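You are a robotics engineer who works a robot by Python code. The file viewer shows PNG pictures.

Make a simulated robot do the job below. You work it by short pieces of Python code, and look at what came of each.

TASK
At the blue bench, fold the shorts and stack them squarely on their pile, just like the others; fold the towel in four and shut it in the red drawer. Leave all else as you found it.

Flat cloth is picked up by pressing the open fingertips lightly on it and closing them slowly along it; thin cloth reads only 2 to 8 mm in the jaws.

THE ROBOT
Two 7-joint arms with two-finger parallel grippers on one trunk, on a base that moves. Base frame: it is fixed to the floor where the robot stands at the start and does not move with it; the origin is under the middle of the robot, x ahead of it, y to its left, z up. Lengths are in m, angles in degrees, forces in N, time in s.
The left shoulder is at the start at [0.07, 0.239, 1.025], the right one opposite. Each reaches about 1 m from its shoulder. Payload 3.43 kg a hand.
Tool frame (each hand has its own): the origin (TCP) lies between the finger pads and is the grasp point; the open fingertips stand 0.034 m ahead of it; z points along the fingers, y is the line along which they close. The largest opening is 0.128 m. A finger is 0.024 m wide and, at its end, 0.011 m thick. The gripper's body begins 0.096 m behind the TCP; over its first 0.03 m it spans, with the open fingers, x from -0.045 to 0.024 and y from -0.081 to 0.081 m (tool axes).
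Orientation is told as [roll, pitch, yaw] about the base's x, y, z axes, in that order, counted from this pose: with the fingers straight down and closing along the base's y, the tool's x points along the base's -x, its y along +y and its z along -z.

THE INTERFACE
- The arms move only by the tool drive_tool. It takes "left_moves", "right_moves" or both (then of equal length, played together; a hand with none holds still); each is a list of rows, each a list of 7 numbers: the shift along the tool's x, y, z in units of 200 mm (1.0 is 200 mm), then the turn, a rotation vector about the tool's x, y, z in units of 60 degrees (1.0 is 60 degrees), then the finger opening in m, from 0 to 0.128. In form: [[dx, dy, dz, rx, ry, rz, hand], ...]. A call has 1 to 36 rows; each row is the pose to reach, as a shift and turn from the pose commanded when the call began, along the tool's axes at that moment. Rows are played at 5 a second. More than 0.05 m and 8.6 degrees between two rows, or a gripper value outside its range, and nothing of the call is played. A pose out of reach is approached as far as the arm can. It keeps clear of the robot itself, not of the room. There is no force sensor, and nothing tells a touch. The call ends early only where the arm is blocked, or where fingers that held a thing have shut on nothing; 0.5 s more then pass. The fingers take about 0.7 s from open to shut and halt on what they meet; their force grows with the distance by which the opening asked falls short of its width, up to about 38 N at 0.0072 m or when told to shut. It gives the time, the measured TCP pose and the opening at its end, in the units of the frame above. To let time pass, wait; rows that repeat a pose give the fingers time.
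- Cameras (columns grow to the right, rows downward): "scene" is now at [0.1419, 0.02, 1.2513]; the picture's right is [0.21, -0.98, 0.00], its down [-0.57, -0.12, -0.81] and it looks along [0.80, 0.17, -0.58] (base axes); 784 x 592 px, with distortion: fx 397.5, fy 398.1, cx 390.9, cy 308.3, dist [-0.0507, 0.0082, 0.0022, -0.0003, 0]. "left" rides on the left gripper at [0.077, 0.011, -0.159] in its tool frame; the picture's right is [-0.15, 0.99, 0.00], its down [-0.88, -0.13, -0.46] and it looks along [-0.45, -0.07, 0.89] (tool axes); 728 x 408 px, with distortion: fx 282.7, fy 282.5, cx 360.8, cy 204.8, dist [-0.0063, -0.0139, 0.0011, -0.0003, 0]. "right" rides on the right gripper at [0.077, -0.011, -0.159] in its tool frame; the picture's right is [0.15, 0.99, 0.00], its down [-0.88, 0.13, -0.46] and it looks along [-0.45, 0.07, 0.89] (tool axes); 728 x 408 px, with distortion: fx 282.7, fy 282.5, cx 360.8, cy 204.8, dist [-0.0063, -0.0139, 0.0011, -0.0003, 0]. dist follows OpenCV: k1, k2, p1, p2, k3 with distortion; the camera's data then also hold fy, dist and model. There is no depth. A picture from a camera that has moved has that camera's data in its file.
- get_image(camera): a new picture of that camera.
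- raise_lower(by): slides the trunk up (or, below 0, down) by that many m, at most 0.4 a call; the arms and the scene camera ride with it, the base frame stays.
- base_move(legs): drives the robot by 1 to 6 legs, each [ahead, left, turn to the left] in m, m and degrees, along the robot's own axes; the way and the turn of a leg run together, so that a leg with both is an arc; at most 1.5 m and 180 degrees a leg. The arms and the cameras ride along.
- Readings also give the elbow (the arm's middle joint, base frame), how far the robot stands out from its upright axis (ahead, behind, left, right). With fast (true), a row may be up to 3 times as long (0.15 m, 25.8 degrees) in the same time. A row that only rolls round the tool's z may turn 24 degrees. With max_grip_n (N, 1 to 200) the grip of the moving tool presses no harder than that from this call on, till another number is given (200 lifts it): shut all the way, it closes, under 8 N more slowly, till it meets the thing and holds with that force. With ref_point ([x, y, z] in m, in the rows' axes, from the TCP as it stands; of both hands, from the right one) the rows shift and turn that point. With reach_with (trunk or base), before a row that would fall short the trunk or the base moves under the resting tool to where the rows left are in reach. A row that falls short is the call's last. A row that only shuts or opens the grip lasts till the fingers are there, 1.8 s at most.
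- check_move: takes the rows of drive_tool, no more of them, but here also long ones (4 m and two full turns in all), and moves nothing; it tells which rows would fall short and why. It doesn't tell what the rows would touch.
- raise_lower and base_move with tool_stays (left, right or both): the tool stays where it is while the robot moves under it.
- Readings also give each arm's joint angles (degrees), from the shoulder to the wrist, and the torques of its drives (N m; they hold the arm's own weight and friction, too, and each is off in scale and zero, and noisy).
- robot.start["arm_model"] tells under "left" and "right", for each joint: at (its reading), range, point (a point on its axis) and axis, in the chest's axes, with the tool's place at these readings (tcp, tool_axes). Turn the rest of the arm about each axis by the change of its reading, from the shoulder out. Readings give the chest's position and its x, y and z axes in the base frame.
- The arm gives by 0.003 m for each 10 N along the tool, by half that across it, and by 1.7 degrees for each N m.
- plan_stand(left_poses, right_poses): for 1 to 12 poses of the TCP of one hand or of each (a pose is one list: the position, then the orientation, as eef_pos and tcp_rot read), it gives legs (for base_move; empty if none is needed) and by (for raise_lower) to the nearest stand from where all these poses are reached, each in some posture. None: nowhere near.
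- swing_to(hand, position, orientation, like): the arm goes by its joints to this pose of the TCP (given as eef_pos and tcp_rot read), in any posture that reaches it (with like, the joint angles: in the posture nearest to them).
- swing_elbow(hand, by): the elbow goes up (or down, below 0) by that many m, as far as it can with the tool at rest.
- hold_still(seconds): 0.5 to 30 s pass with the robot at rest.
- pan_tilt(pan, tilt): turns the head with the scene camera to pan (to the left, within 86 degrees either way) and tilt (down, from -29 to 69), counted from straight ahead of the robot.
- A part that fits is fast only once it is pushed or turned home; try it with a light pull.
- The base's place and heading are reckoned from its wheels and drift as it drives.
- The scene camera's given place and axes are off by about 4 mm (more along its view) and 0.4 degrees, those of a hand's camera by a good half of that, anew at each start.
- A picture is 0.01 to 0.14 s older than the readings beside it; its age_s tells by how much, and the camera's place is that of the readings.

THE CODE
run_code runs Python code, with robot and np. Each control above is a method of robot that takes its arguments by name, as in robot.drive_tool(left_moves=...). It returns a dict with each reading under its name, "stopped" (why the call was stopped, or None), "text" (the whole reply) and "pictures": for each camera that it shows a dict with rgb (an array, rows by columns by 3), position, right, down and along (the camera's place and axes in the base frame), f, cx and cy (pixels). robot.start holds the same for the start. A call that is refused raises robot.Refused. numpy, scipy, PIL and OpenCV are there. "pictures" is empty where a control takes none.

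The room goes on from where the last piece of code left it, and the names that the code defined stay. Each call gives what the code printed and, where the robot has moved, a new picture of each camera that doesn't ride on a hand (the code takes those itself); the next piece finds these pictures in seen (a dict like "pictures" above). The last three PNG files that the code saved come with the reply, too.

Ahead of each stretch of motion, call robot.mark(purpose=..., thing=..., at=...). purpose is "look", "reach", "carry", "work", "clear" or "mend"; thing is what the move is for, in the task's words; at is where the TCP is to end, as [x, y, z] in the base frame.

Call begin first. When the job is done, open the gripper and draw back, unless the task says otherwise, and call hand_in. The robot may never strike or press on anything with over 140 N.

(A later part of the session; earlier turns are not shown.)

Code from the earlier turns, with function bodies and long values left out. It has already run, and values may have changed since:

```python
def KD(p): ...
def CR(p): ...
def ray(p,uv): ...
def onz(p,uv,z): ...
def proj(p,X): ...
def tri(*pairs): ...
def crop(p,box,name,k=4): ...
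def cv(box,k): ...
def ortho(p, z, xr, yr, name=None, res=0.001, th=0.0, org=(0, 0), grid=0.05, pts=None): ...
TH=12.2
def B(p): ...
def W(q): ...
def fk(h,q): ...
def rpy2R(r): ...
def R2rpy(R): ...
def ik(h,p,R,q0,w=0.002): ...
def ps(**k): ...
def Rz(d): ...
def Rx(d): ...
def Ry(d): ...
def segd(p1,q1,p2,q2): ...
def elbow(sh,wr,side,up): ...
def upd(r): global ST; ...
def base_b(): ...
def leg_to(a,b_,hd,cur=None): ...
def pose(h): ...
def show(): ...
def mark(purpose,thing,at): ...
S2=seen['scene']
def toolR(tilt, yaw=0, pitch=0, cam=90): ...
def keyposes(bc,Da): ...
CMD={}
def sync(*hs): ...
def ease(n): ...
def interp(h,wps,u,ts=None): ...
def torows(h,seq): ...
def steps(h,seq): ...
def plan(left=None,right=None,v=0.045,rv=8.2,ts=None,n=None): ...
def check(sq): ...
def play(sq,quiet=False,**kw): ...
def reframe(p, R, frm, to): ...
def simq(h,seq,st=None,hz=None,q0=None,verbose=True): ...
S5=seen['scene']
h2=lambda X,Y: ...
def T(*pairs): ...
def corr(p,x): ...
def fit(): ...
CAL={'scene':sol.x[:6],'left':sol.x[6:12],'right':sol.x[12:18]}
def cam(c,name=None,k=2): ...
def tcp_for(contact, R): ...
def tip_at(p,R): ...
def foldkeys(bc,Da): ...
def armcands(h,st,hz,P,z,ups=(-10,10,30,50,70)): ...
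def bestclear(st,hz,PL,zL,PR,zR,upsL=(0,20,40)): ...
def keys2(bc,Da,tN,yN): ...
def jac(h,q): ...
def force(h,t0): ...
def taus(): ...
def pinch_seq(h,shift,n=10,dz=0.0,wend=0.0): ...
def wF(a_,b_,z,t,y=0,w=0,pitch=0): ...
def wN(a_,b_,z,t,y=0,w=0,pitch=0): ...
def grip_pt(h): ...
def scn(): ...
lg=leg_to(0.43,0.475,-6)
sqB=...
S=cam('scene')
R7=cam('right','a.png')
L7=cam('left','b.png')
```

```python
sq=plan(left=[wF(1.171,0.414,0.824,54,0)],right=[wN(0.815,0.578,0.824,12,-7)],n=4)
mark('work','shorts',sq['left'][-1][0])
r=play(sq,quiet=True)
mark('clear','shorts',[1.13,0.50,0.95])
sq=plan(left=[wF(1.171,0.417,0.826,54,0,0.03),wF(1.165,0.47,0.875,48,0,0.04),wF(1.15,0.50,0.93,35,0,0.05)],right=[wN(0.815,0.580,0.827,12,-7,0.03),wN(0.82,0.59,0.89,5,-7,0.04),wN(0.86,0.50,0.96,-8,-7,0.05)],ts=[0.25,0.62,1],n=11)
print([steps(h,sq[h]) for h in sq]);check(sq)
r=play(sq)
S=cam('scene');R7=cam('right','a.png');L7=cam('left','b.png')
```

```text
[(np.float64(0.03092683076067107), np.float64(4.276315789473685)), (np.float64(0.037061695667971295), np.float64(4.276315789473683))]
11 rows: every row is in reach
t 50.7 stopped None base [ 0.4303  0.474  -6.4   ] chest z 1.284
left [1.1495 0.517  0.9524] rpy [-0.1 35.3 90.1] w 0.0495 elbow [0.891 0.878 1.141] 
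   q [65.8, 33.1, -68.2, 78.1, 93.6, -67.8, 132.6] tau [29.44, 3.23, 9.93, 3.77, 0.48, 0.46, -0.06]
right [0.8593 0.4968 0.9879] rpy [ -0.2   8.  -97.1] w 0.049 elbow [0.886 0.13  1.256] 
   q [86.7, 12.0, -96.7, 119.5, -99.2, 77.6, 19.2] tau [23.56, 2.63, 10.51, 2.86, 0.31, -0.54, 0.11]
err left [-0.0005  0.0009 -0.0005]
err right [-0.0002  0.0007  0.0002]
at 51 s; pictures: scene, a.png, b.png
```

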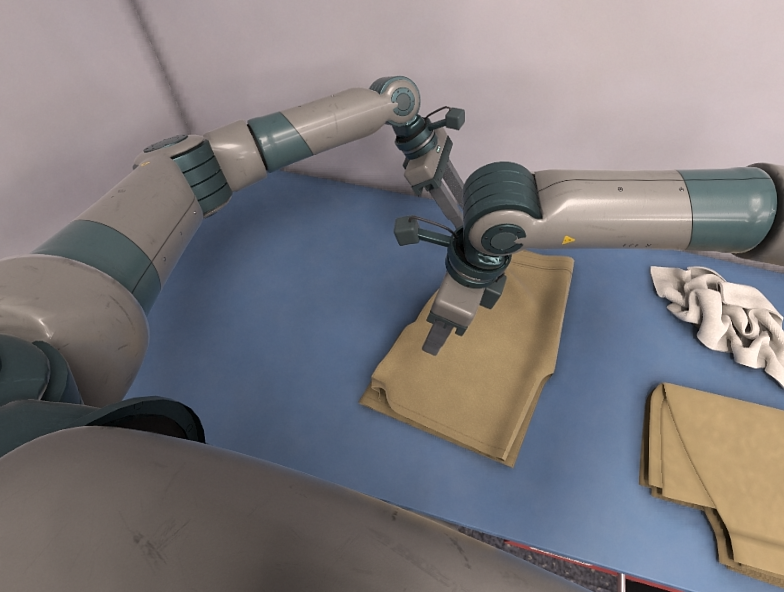

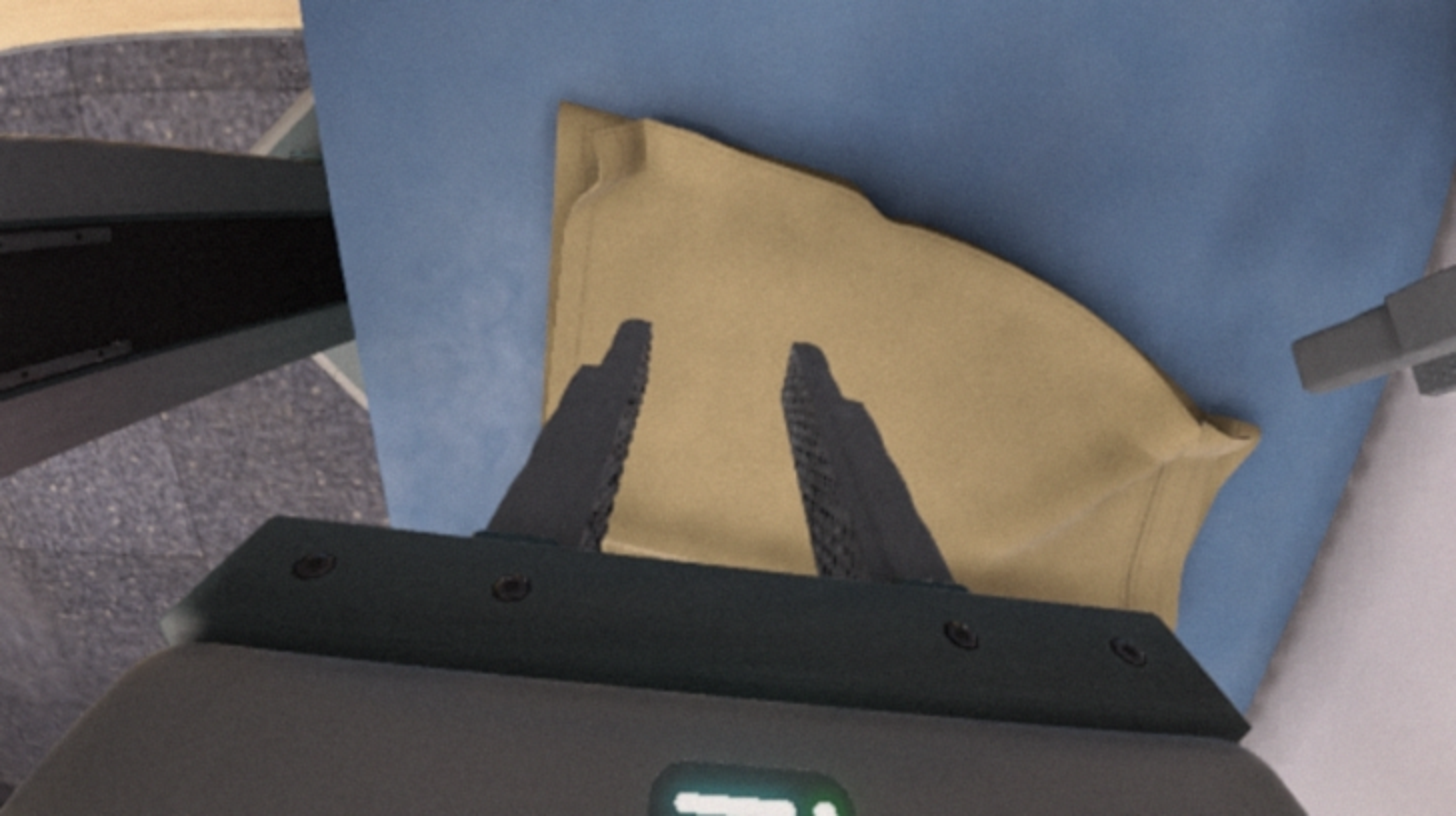

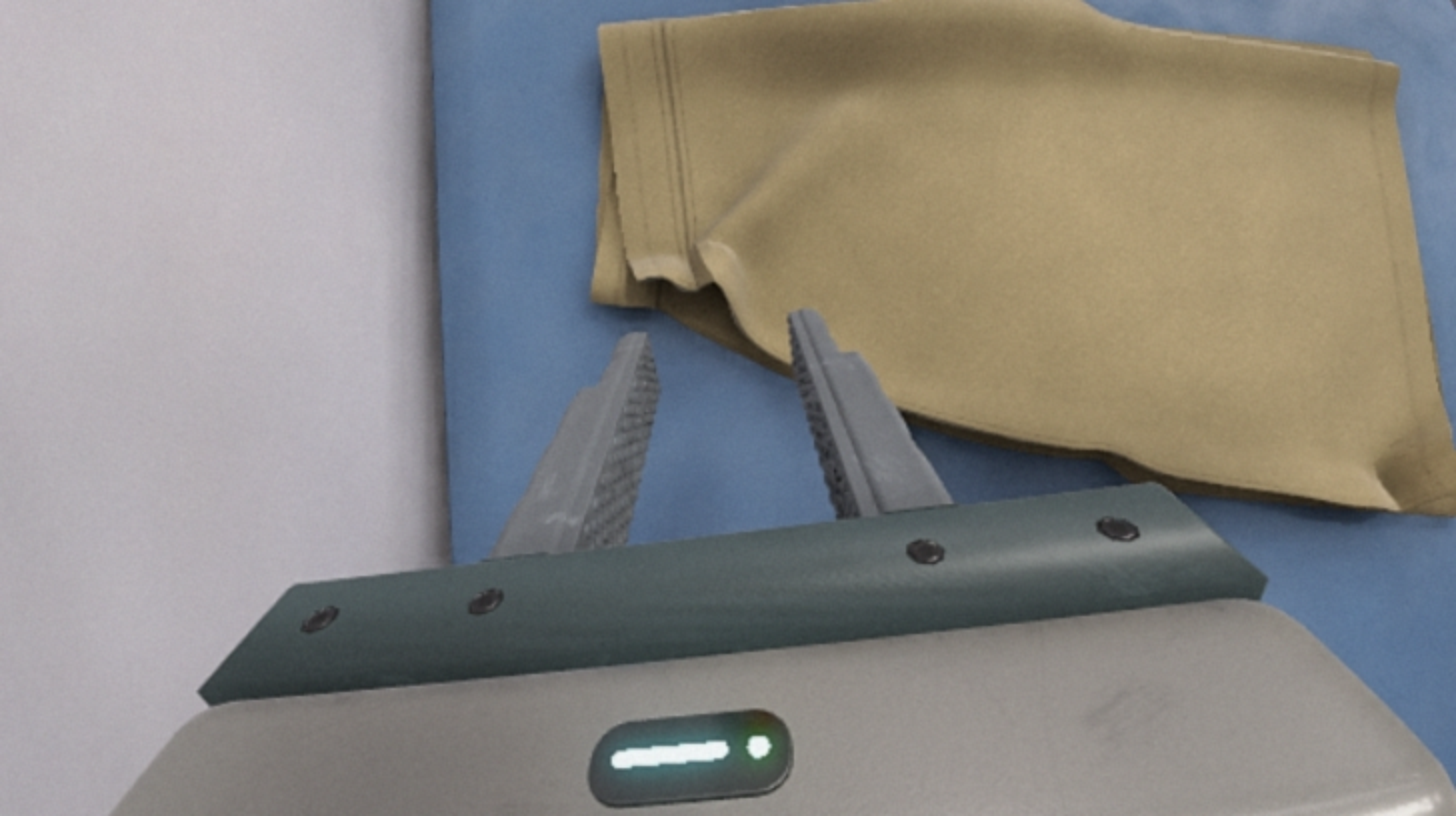

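```python
ortho(L7,0.81,(0.7,1.3),(0.15,0.7),'a.png',th=TH,res=0.0006)
ortho(S,0.808,(0.62,1.3),(-0.25,0.7),'b.png',th=TH,res=0.0008)
print('waist fold corner',T((L7,h2(599,26)),(S,(574,257))))
print('upper left waist',T((L7,h2(636,278)),(R7,h2(1246,440))),'lower',T((L7,h2(591,300)),(R7,h2(1261,432))))
print('crotch fold',T((L7,h2(1085,0)),(S,(554,374))))
S5c=corr(S5,CAL['scene']);S2c=corr(S2,CAL['scene'])
ortho(S2c,0.823,(0.62,1.05),(-0.26,0.2),'c.png',th=TH,res=0.0005)
```

```text
waist fold corner (array([1.209 , 0.2504, 0.8228]), [0.0013, 0.0013])
upper left waist (array([1.1981, 0.4251, 0.8344]), [0.0005, 0.0005]) lower (array([1.2313, 0.4235, 0.8111]), [0.0008, 0.0008])
crotch fold (array([0.9148, 0.279 , 0.8156]), [0.0026, 0.0026])
at 51 s; pictures: a.png, b.png, c.png
```

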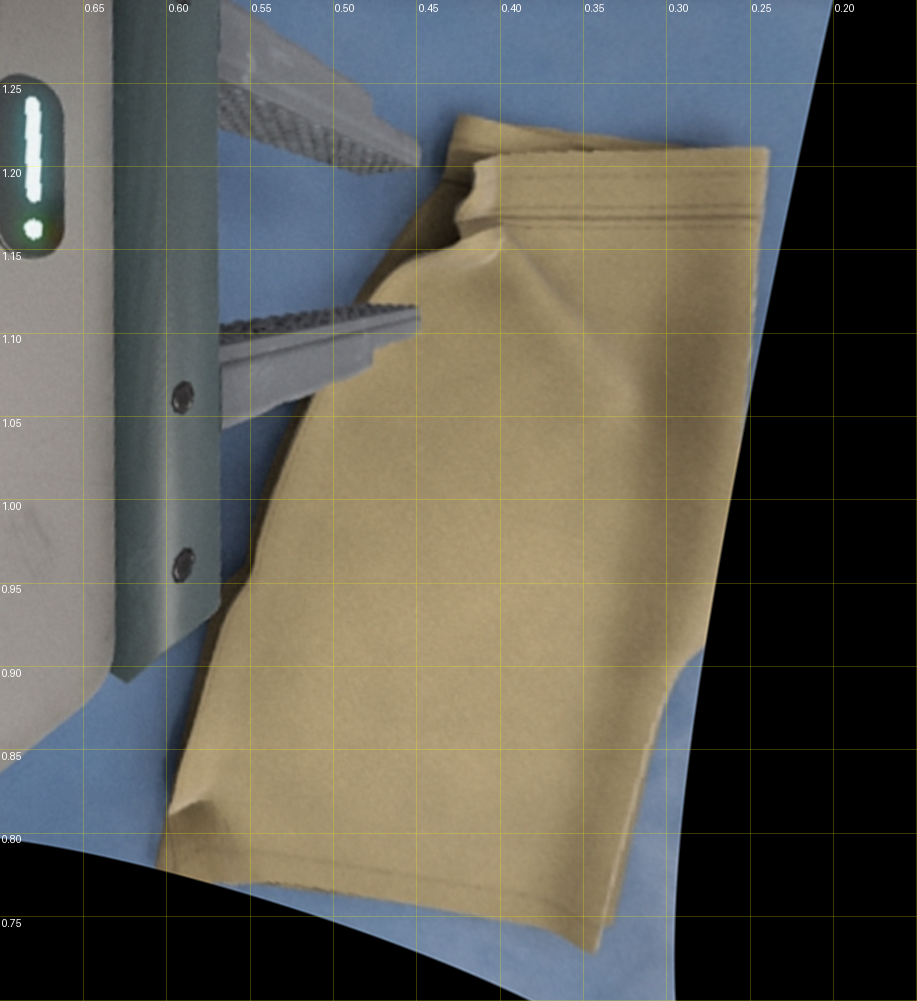

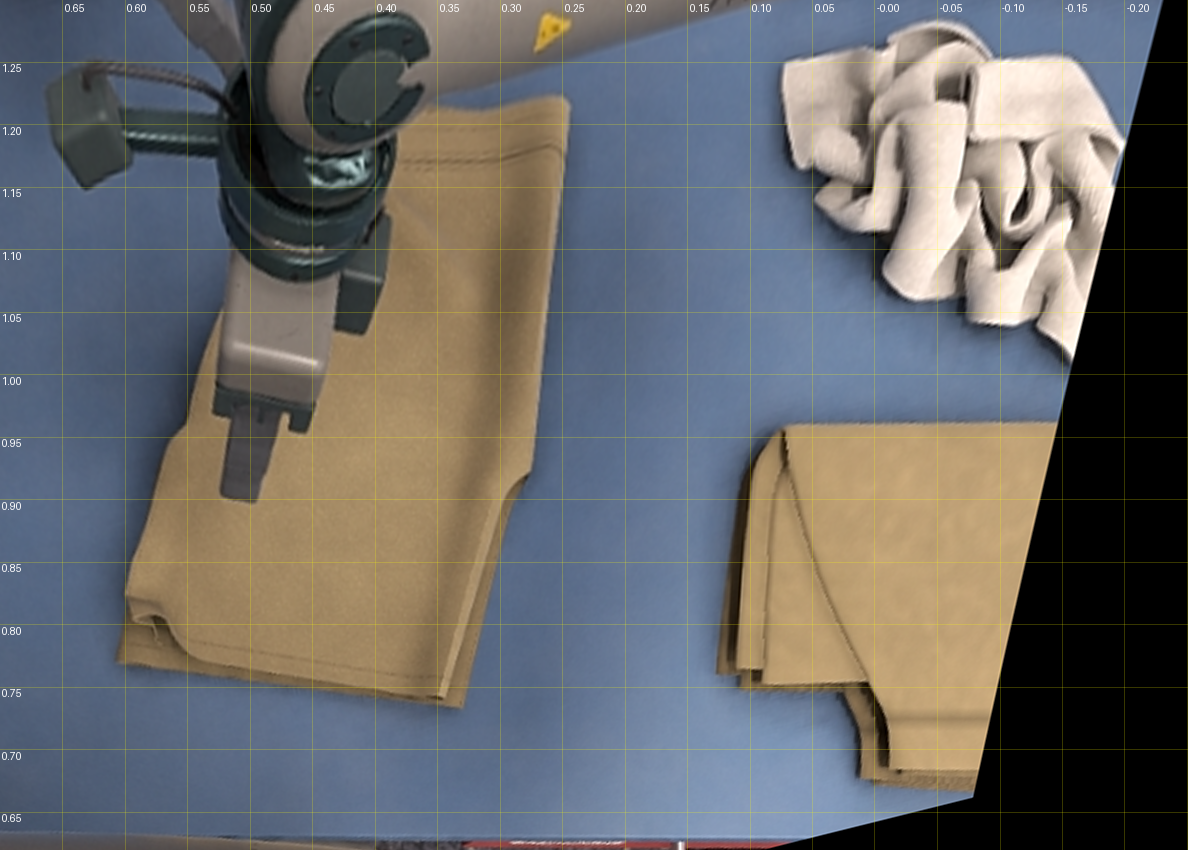

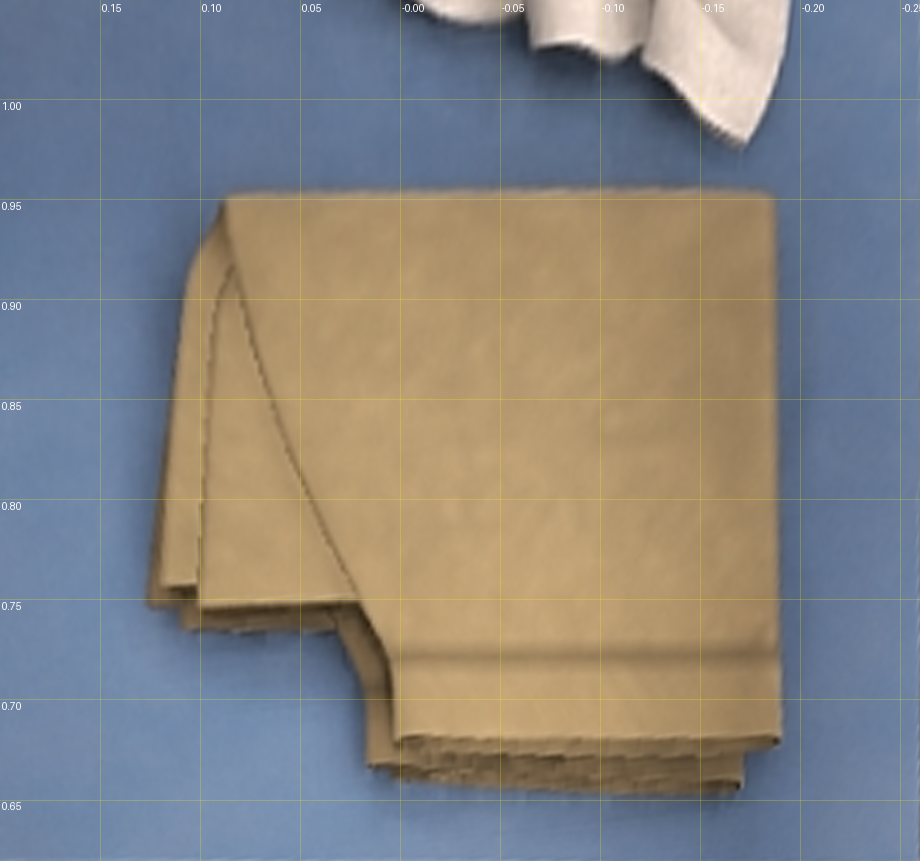

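```python
RL=toolR(30,-3,pitch=-3.5,cam=90);RR=toolR(-30,-12,pitch=-2,cam=-90)
gL=tcp_for([1.185,0.396,0.806],RL);gR=tcp_for([1.174,0.274,0.806],RR)
sq=plan(left=[(gL+[0,0.02,0.075],RL,0.06),(gL+[0,0,0.035],RL,0.06)],right=[(gR+[-0.06,0.01,0.10],RR,0.06),(gR+[0,0,0.035],RR,0.06)],ts=[0.75,1])
check(sq)
for h in sq:simq(h,sq[h])
check({'left':[[gL,RL,.06]],'right':[[gR,RR,.06]]})
```

```text
16 rows: every row is in reach
2 [ 67.  30. -69.  72.  94. -69. 130.] 0.0 [0.9  0.85 1.14]
5 [ 68.  24. -70.  64.  94. -71. 128.] 0.0 [0.92 0.8  1.15]
8 [ 69.  18. -71.  56.  94. -72. 125.] 0.0 [0.93 0.76 1.15]
11 [ 69.  13. -72.  49.  94. -72. 122.] 0.0 [0.93 0.73 1.15]
14 [ 68.  10. -72.  44.  93. -70. 119.] 0.0 [0.92 0.7  1.13]
15 [ 68.  10. -72.  43.  93. -70. 119.] 0.0 [0.92 0.7  1.13]
2 [ 86.  21. -96. 116. -98.  74.   7.] 0.0 [0.86 0.06 1.25]
5 [ 83.  32. -93. 105. -93.  68. -14.] 0.0 [ 0.82 -0.01  1.24]
8 [ 78.  35. -89.  90. -85.  64. -34.] 0.0 [ 0.81 -0.03  1.21]
11 [ 74.  31. -85.  71. -78.  64. -50.] 0.0 [ 0.82 -0.    1.18]
14 [ 71.  23. -84.  53. -76.  65. -62.] 0.0 [0.84 0.05 1.16]
15 [ 71.  22. -84.  51. -75.  65. -64.] 0.0 [0.84 0.05 1.16]
1 rows: every row is in reach
at 51 s; pictures: scene
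```

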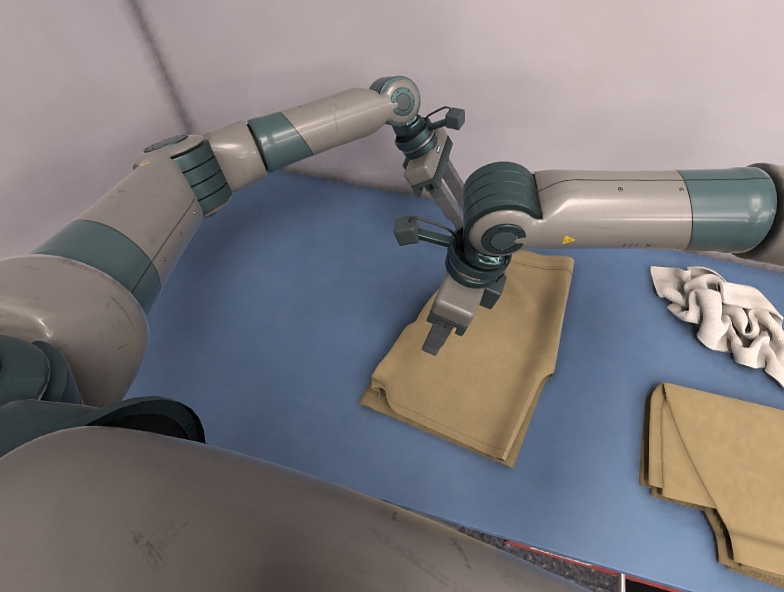

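```python
mark('reach','shorts',gL)
r=play(sq)
T0=taus()
S=cam('scene');R7=cam('right','a.png');L7=cam('left','b.png')
```

```text
t 55.2 stopped None base [ 0.4303  0.474  -6.4   ] chest z 1.2838
left [1.1877 0.405  0.8755] rpy [ 4.1 30.1 89.1] w 0.0584 elbow [0.924 0.713 1.131] 
   q [67.6, 10.5, -71.7, 46.0, 92.1, -69.9, 121.1] tau [31.88, -0.35, 7.24, 3.89, 0.51, 0.23, -0.11]
right [1.1745 0.2673 0.8763] rpy [  -2.2   29.7 -103.1] w 0.058 elbow [0.837 0.048 1.158] 
   q [71.2, 23.8, -83.5, 53.7, -75.8, 64.4, -62.5] tau [29.93, 4.95, 8.46, 3.85, 0.65, -0.68, 0.09]
err left [ 0.0002  0.0015 -0.0004]
err right [0.0009 0.0006 0.0003]
at 55 s; pictures: scene, a.png, b.png
```

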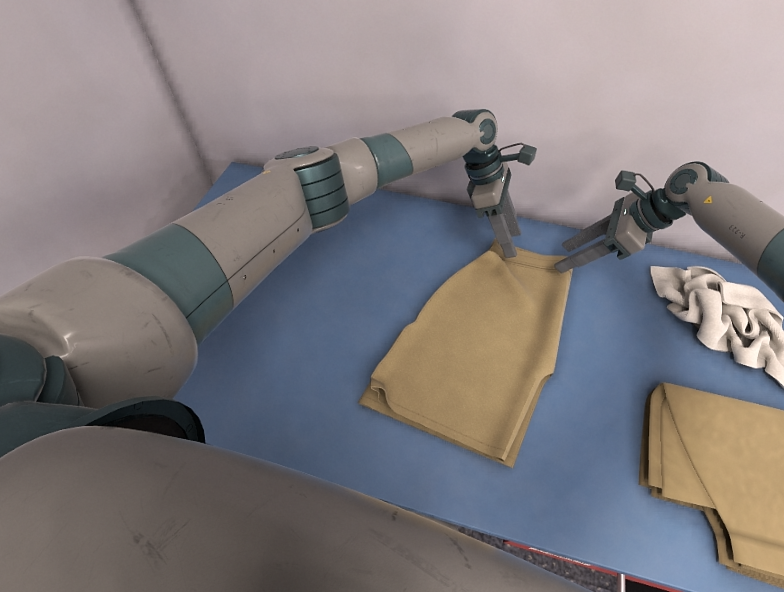

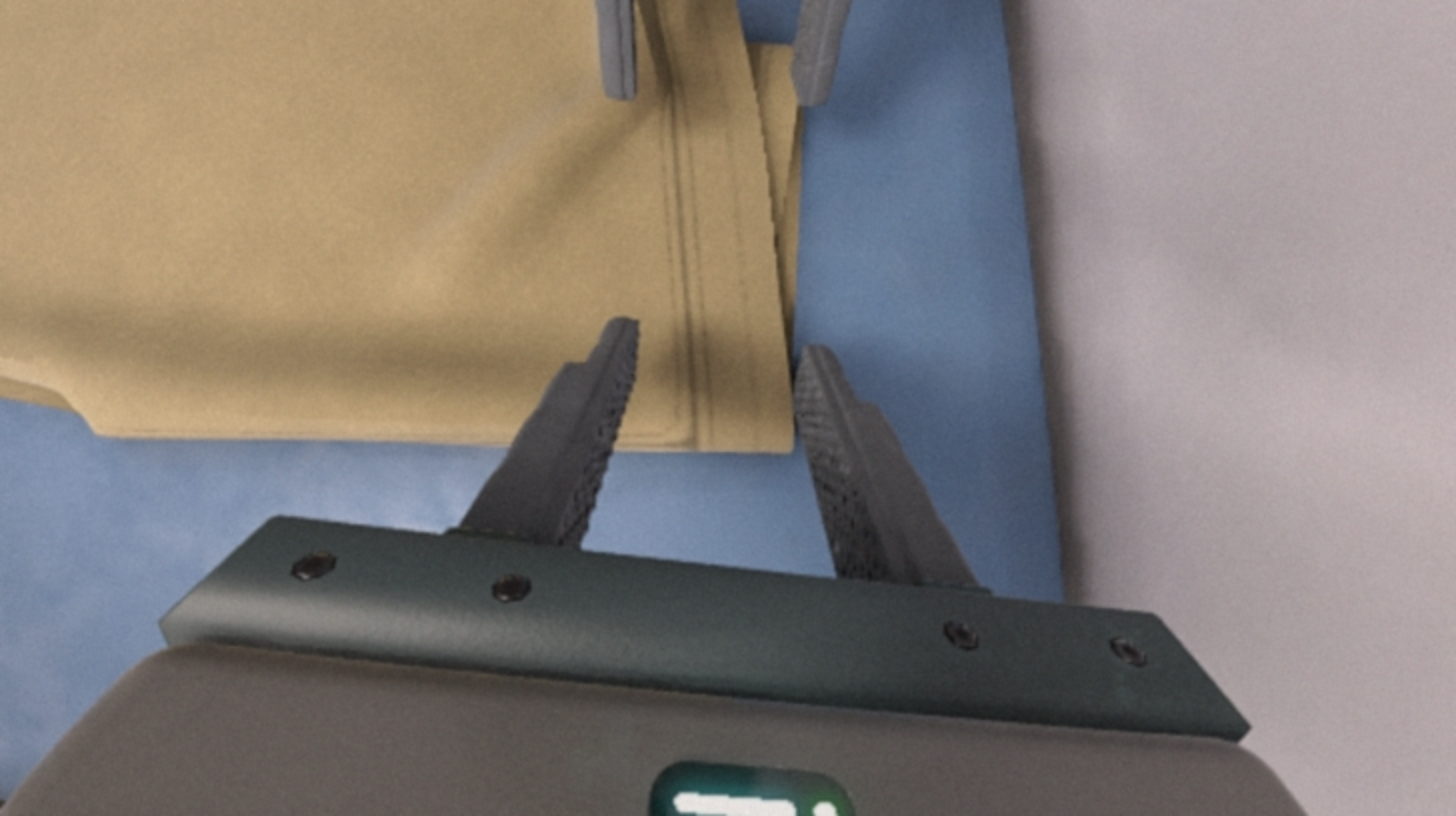

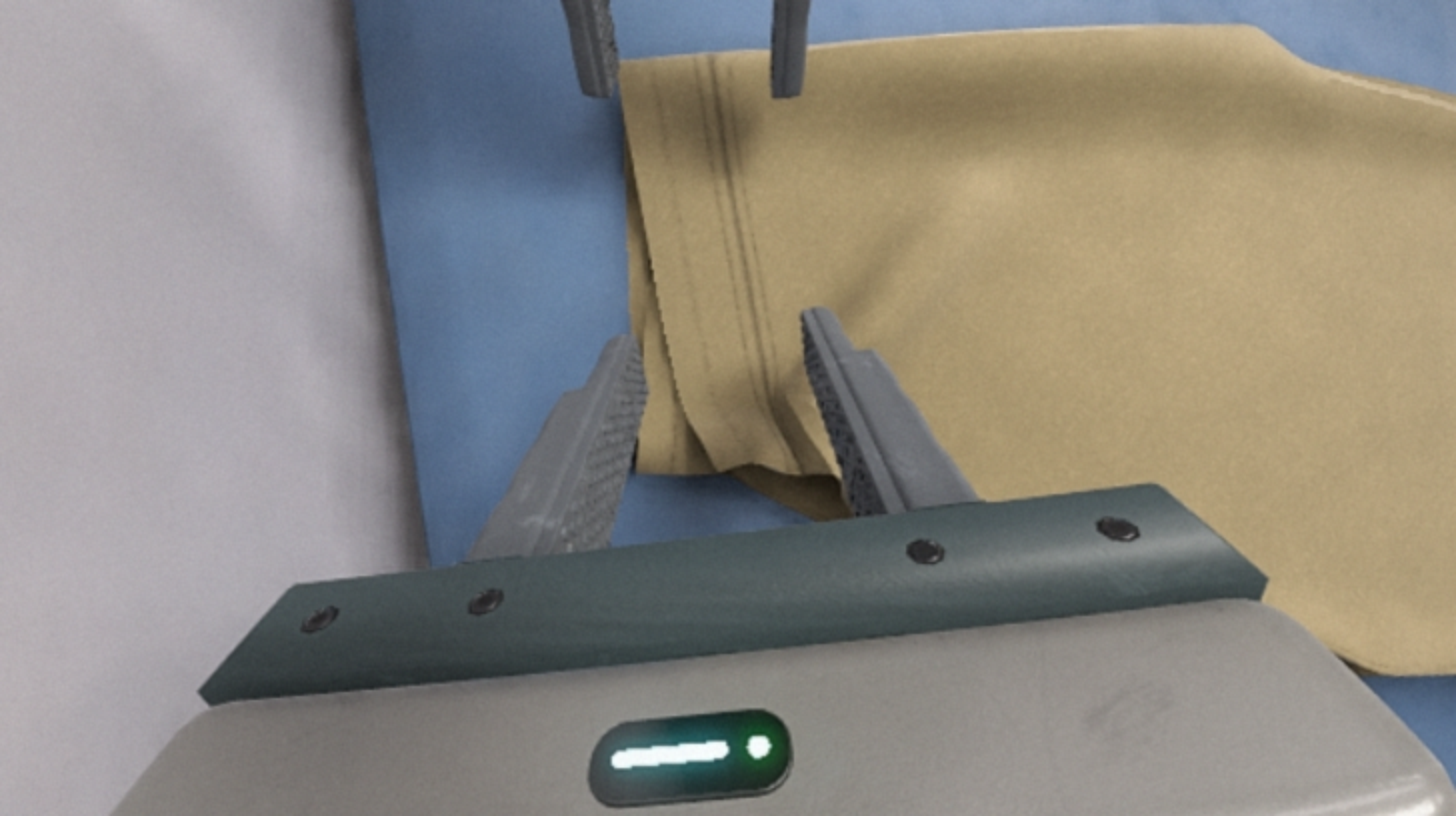

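```python
print('fold corner',T((L7,h2(620,62)),(R7,h2(793,451))),'lower left corner',T((L7,h2(636,472)),(R7,h2(795,44))))
for uv in [(645,380),(632,200)]:print('lower edge',B(onz(L7,h2(*uv),0.803)))
for uv in [(675,380),(650,250)]:print('upper edge',B(onz(L7,h2(*uv),0.815)))
def tips(p,R,w):
    x=R[:,0]*(1 if R[2,0]<0 else -1);c_=p+0.034*R[:,2]+0.011*x
    return c_+R[:,1]*w/2,c_-R[:,1]*w/2
print(tips(gL,RL,.058),tips(gR,RR,.058))
```

```text
fold corner (array([1.2071, 0.2463, 0.8156]), [0.0002, 0.0002]) lower left corner (array([1.2277, 0.4254, 0.8113]), [0.0032, 0.0032])
lower edge [1.2215 0.3857 0.803 ]
lower edge [1.2133 0.3034 0.803 ]
upper edge [1.2074 0.3896 0.815 ]
upper edge [1.2083 0.3322 0.815 ]
(array([1.1561, 0.3975, 0.8078]), array([1.2139, 0.3945, 0.8042])) (array([1.2023, 0.268 , 0.805 ]), array([1.1457, 0.28  , 0.807 ]))
at 55 s; pictures: none, as the robot has not moved
```

```python
gL=gL+[0.001,0,0]
sq=plan(left=[(gL+[0,0,-0.002],RL,0.06)],right=[(gR+[0,0,-0.001],RR,0.06)],n=4)
r=play(sq)
for h in T0:print(h,force(h,T0[h]))
R7=cam('right','a.png');L7=cam('left','b.png')
```

```text
t 57.4 stopped None base [ 0.4303  0.474  -6.4   ] chest z 1.2839
left [1.1883 0.4046 0.8405] rpy [ 4.  30.2 89. ] w 0.0584 elbow [0.919 0.695 1.116] 
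   q [65.5, 7.9, -70.8, 39.6, 91.8, -68.3, 116.0] tau [30.31, -0.63, 5.56, 3.2, 0.08, 0.19, 0.01]
right [1.1741 0.2672 0.84  ] rpy [  -2.1   29.7 -103.1] w 0.058 elbow [0.837 0.063 1.138] 
   q [68.5, 21.6, -83.1, 48.7, -75.7, 63.0, -66.6] tau [27.79, 4.07, 7.53, 3.22, 0.6, -0.44, 0.03]
err left [-0.0002  0.0011  0.0016]
err right [0.0004 0.0005 0.    ]
left [-0.4  0.4  3.6]
right [ 0.4 -0.7  2.7]
at 58 s; pictures: scene, a.png, b.png
```

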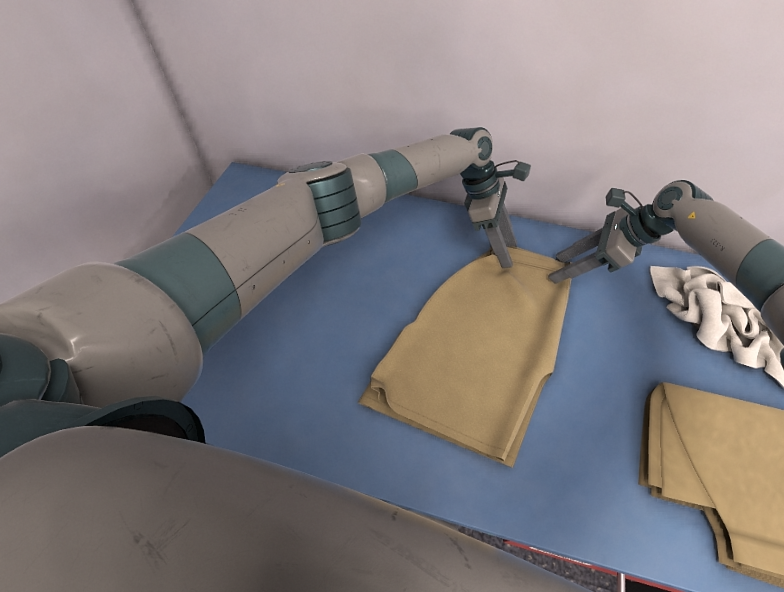

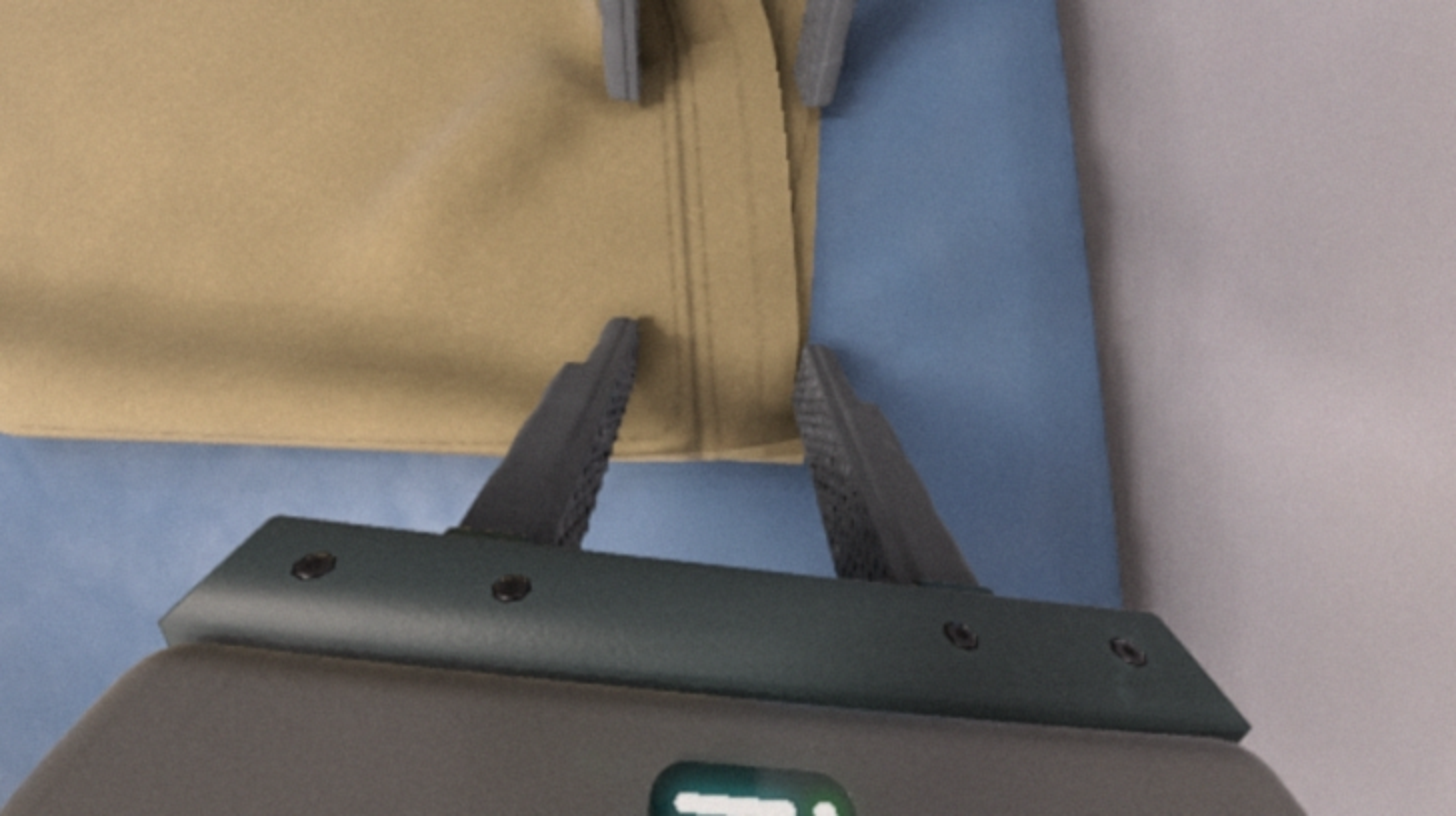

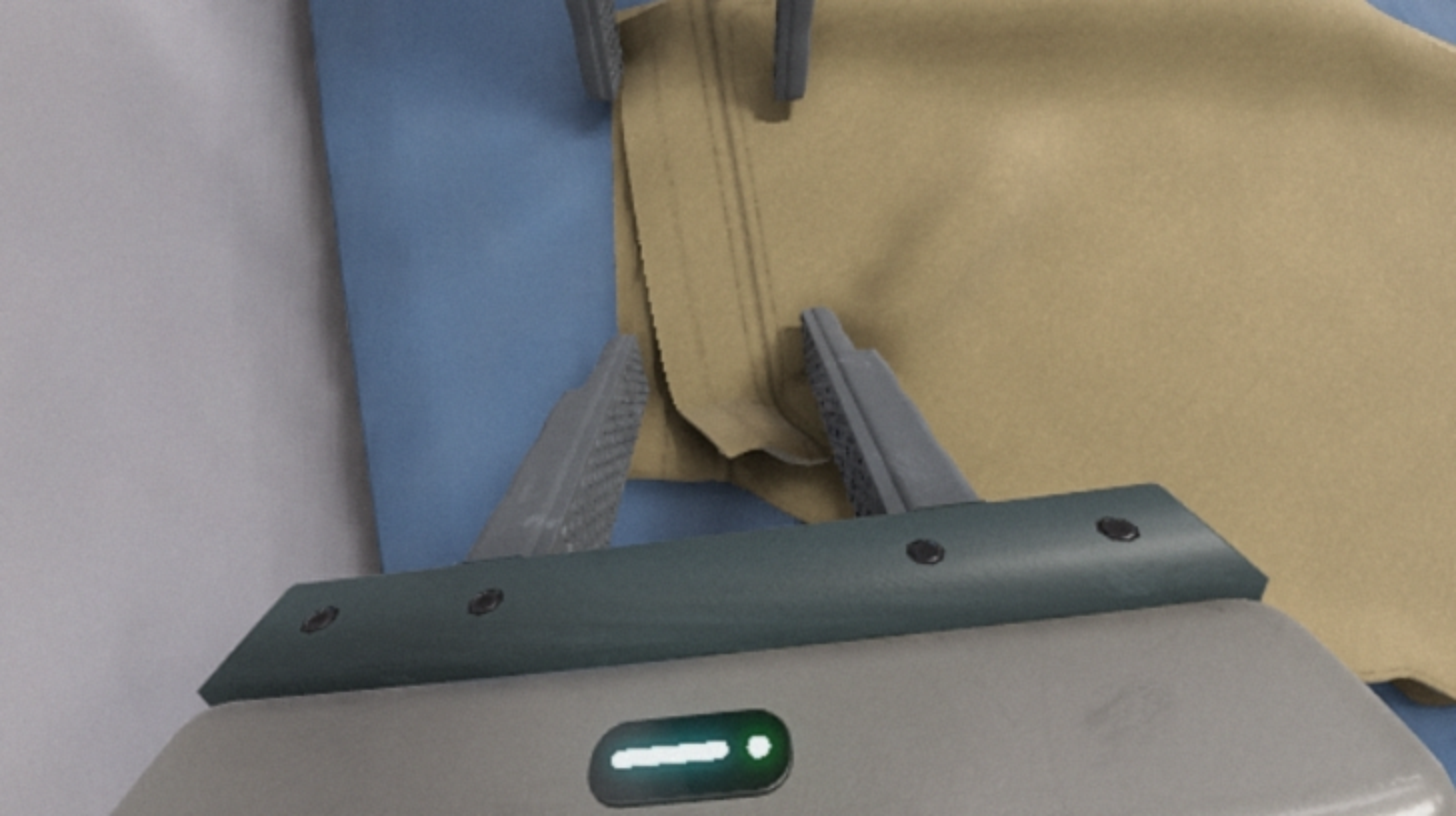

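```python
def pinch_seq2(h,shift,press,n=10,dz=0.0,wend=0.0):
    p,R,w=CMD[h];p=p+[0,0,-press];out=[[p,R,w]]
    for i in range(1,n+1):
        t=i/n;out.append([p+np.array(shift)*t+[0,0,dz*t],R,w+(wend-w)*t])
    return out+[list(out[-1])]
sq={'left':pinch_seq2('left',-0.022*(Rz(-3)@[1,0,0.]),0.0015),'right':pinch_seq2('right',-0.022*(Rz(-12)@[1,0,0.]),0.003)}
r=play(sq)
for h in T0:print(h,force(h,T0[h]))
R7=cam('right','a.png');L7=cam('left','b.png')
```

```text
t 60.2 stopped None base [ 0.4303  0.474  -6.4   ] chest z 1.2849
left [1.167  0.4056 0.8398] rpy [ 3.9 30.5 89.2] w 0.0092 elbow [0.915 0.725 1.109] 
   q [64.3, 12.1, -73.5, 49.5, 91.8, -65.9, 122.0] tau [26.94, 0.88, 5.71, 3.5, 0.05, -0.51, -0.08]
right [1.1538 0.2738 0.8405] rpy [  -2.2   29.7 -102.9] w 0.0087 elbow [0.827 0.043 1.137] 
   q [68.0, 24.7, -84.1, 56.4, -77.2, 61.0, -61.9] tau [22.16, 6.78, 4.46, 2.75, -0.35, 0.39, 0.12]
err left [0.0004 0.001  0.0024]
err right [0.0017 0.0025 0.0035]
left [ 1.7 -0.8  4.8]
right [2.  1.1 9.3]
at 60 s; pictures: scene, a.png, b.png
```

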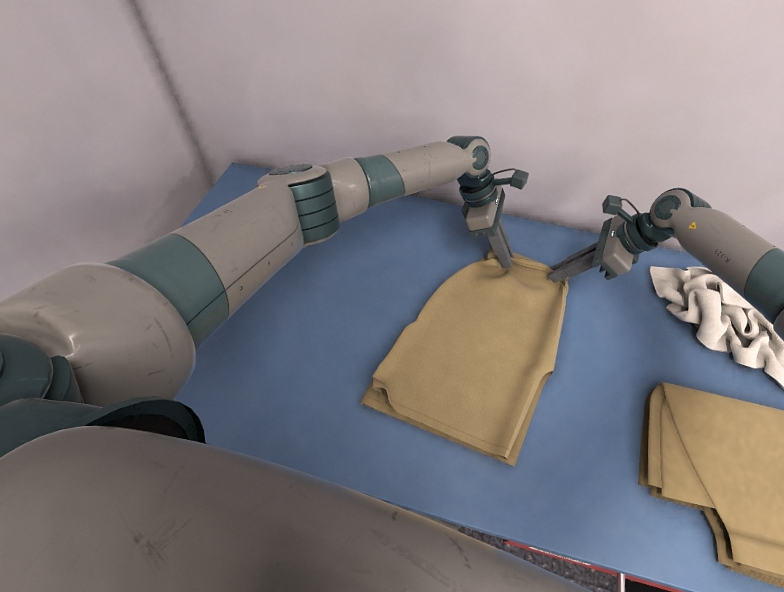

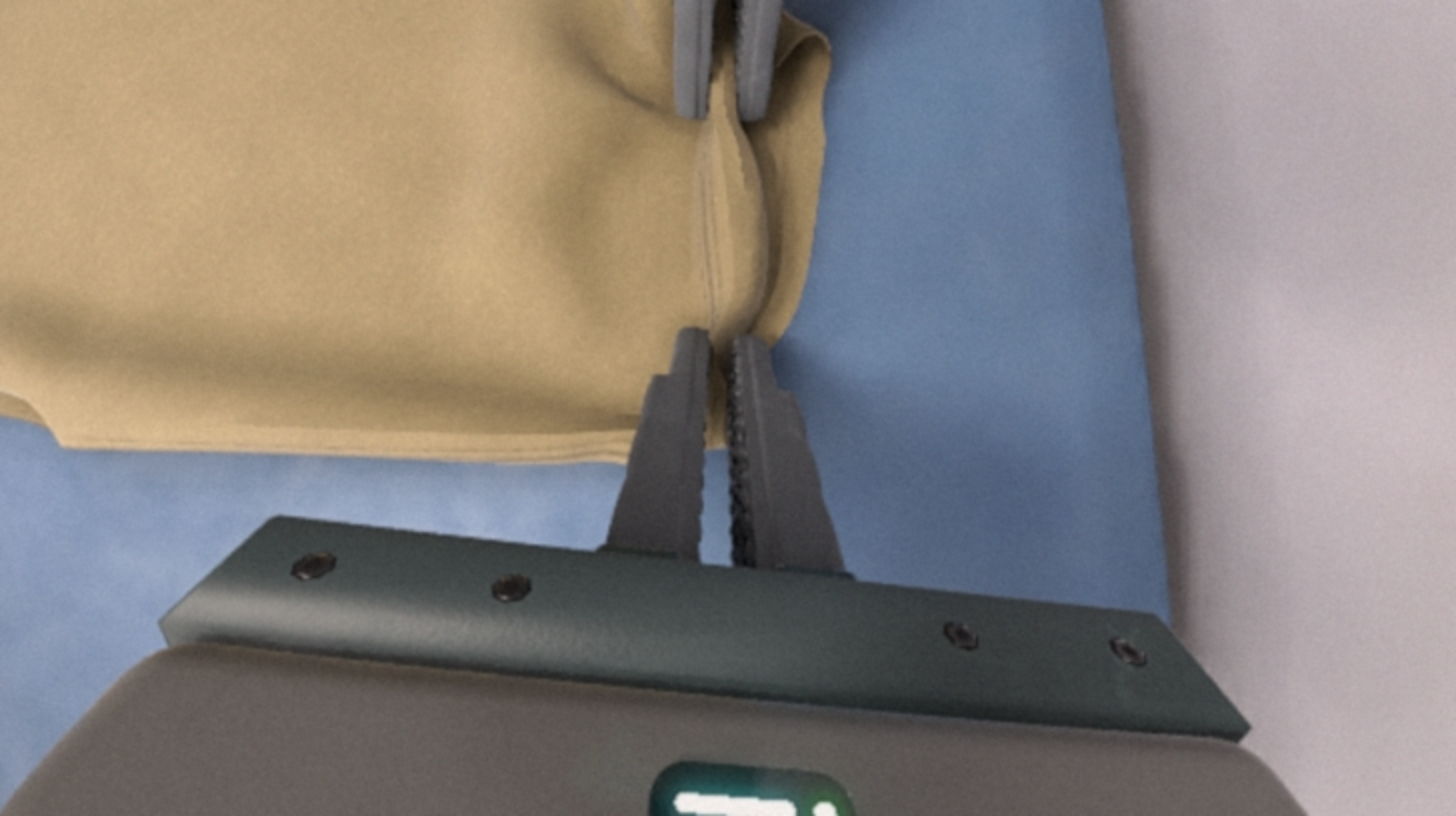

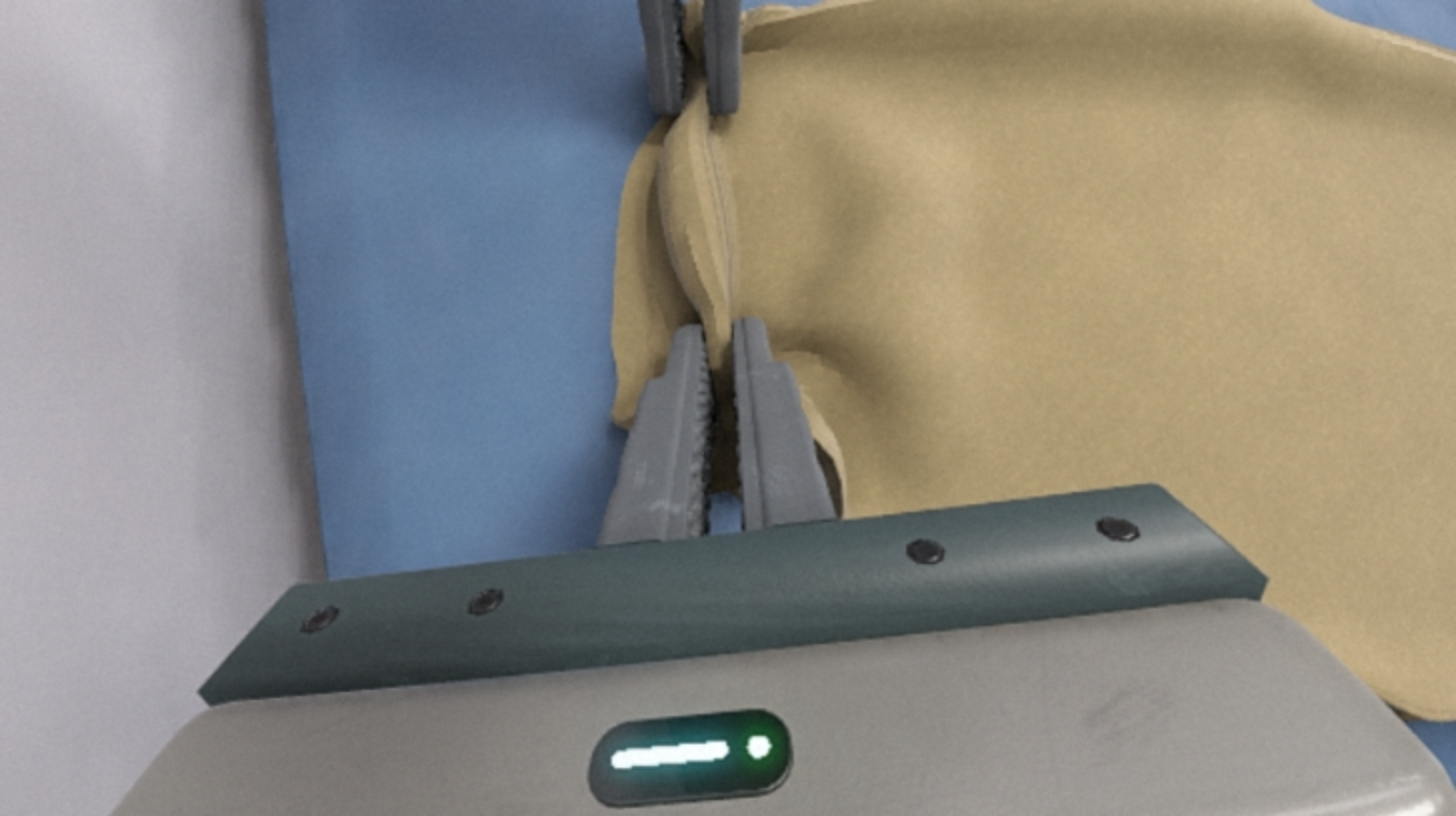

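```python
print(grip_pt('left'),grip_pt('right'))
GL0,GR0=grip_pt('left'),grip_pt('right');RL0,RR0=CMD['left'][1],CMD['right'][1]
Mid0=(GL0+GR0)/2
def both(mid,yaw=0,pitch=0,roll=0,w=0,spread=0):
    # rigid motion of the pair of grips; yaw is counted from the way the shorts lay (-7 deg)
    out={}
    for h,G,R in (('left',GL0,RL0),('right',GR0,RR0)):
        My=Rz(yaw-7)@Rx(roll)@Rz(7);Mp=Rz(yaw-7)@Rx(roll)@Ry(-pitch)@Rz(7)
        d=G-Mid0;d=d*(1+spread/np.linalg.norm(2*d))
        Rn=Mp@R;out[h]=(np.array(mid)+My@d-0.028*Rn[:,2],Rn,w)
    return out
def plan2(ws,**k): return plan(left=[w['left'] for w in ws],right=[w['right'] for w in ws],**k)
u=np.array([0.992,-0.126,0])
sq=plan2([both(Mid0+[0,0,0.04]-0.005*u,0,2),both(Mid0+[0,0,0.12]-0.05*u,0,10)],v=0.025)
check(sq)
mark('carry','shorts',sq['left'][-1][0])
r=play(sq)
S=cam('scene');crop(S,(350,130,650,480),'c.png',3);R7=cam('right','a.png');L7=cam('left','b.png')
```

```text
[1.1649 0.3915 0.8157] [1.1559 0.2875 0.8162]
8 rows: every row is in reach
t 62.9 stopped None base [ 0.4303  0.474  -6.4   ] chest z 1.2841
left [1.1125 0.4135 0.9597] rpy [-7.4 30.6 83.4] w 0.009 elbow [0.914 0.824 1.151] 
   q [69.2, 25.8, -75.1, 86.5, 81.4, -64.3, 147.2] tau [29.11, 0.58, 10.52, 3.53, 0.17, 0.75, -0.09]
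right [1.0998 0.2814 0.9594] rpy [  8.9  30.1 -97.6] w 0.0083 elbow [ 0.787 -0.046  1.205] 
   q [76.7, 38.8, -87.6, 90.7, -88.7, 54.8, -38.4] tau [26.5, 5.48, 11.25, 2.96, 0.41, -0.85, 0.03]
err left [-0.0008  0.0012  0.0001]
err right [-0.0002  0.0008 -0.0007]
at 63 s; pictures: scene, c.png, a.png, b.png
```

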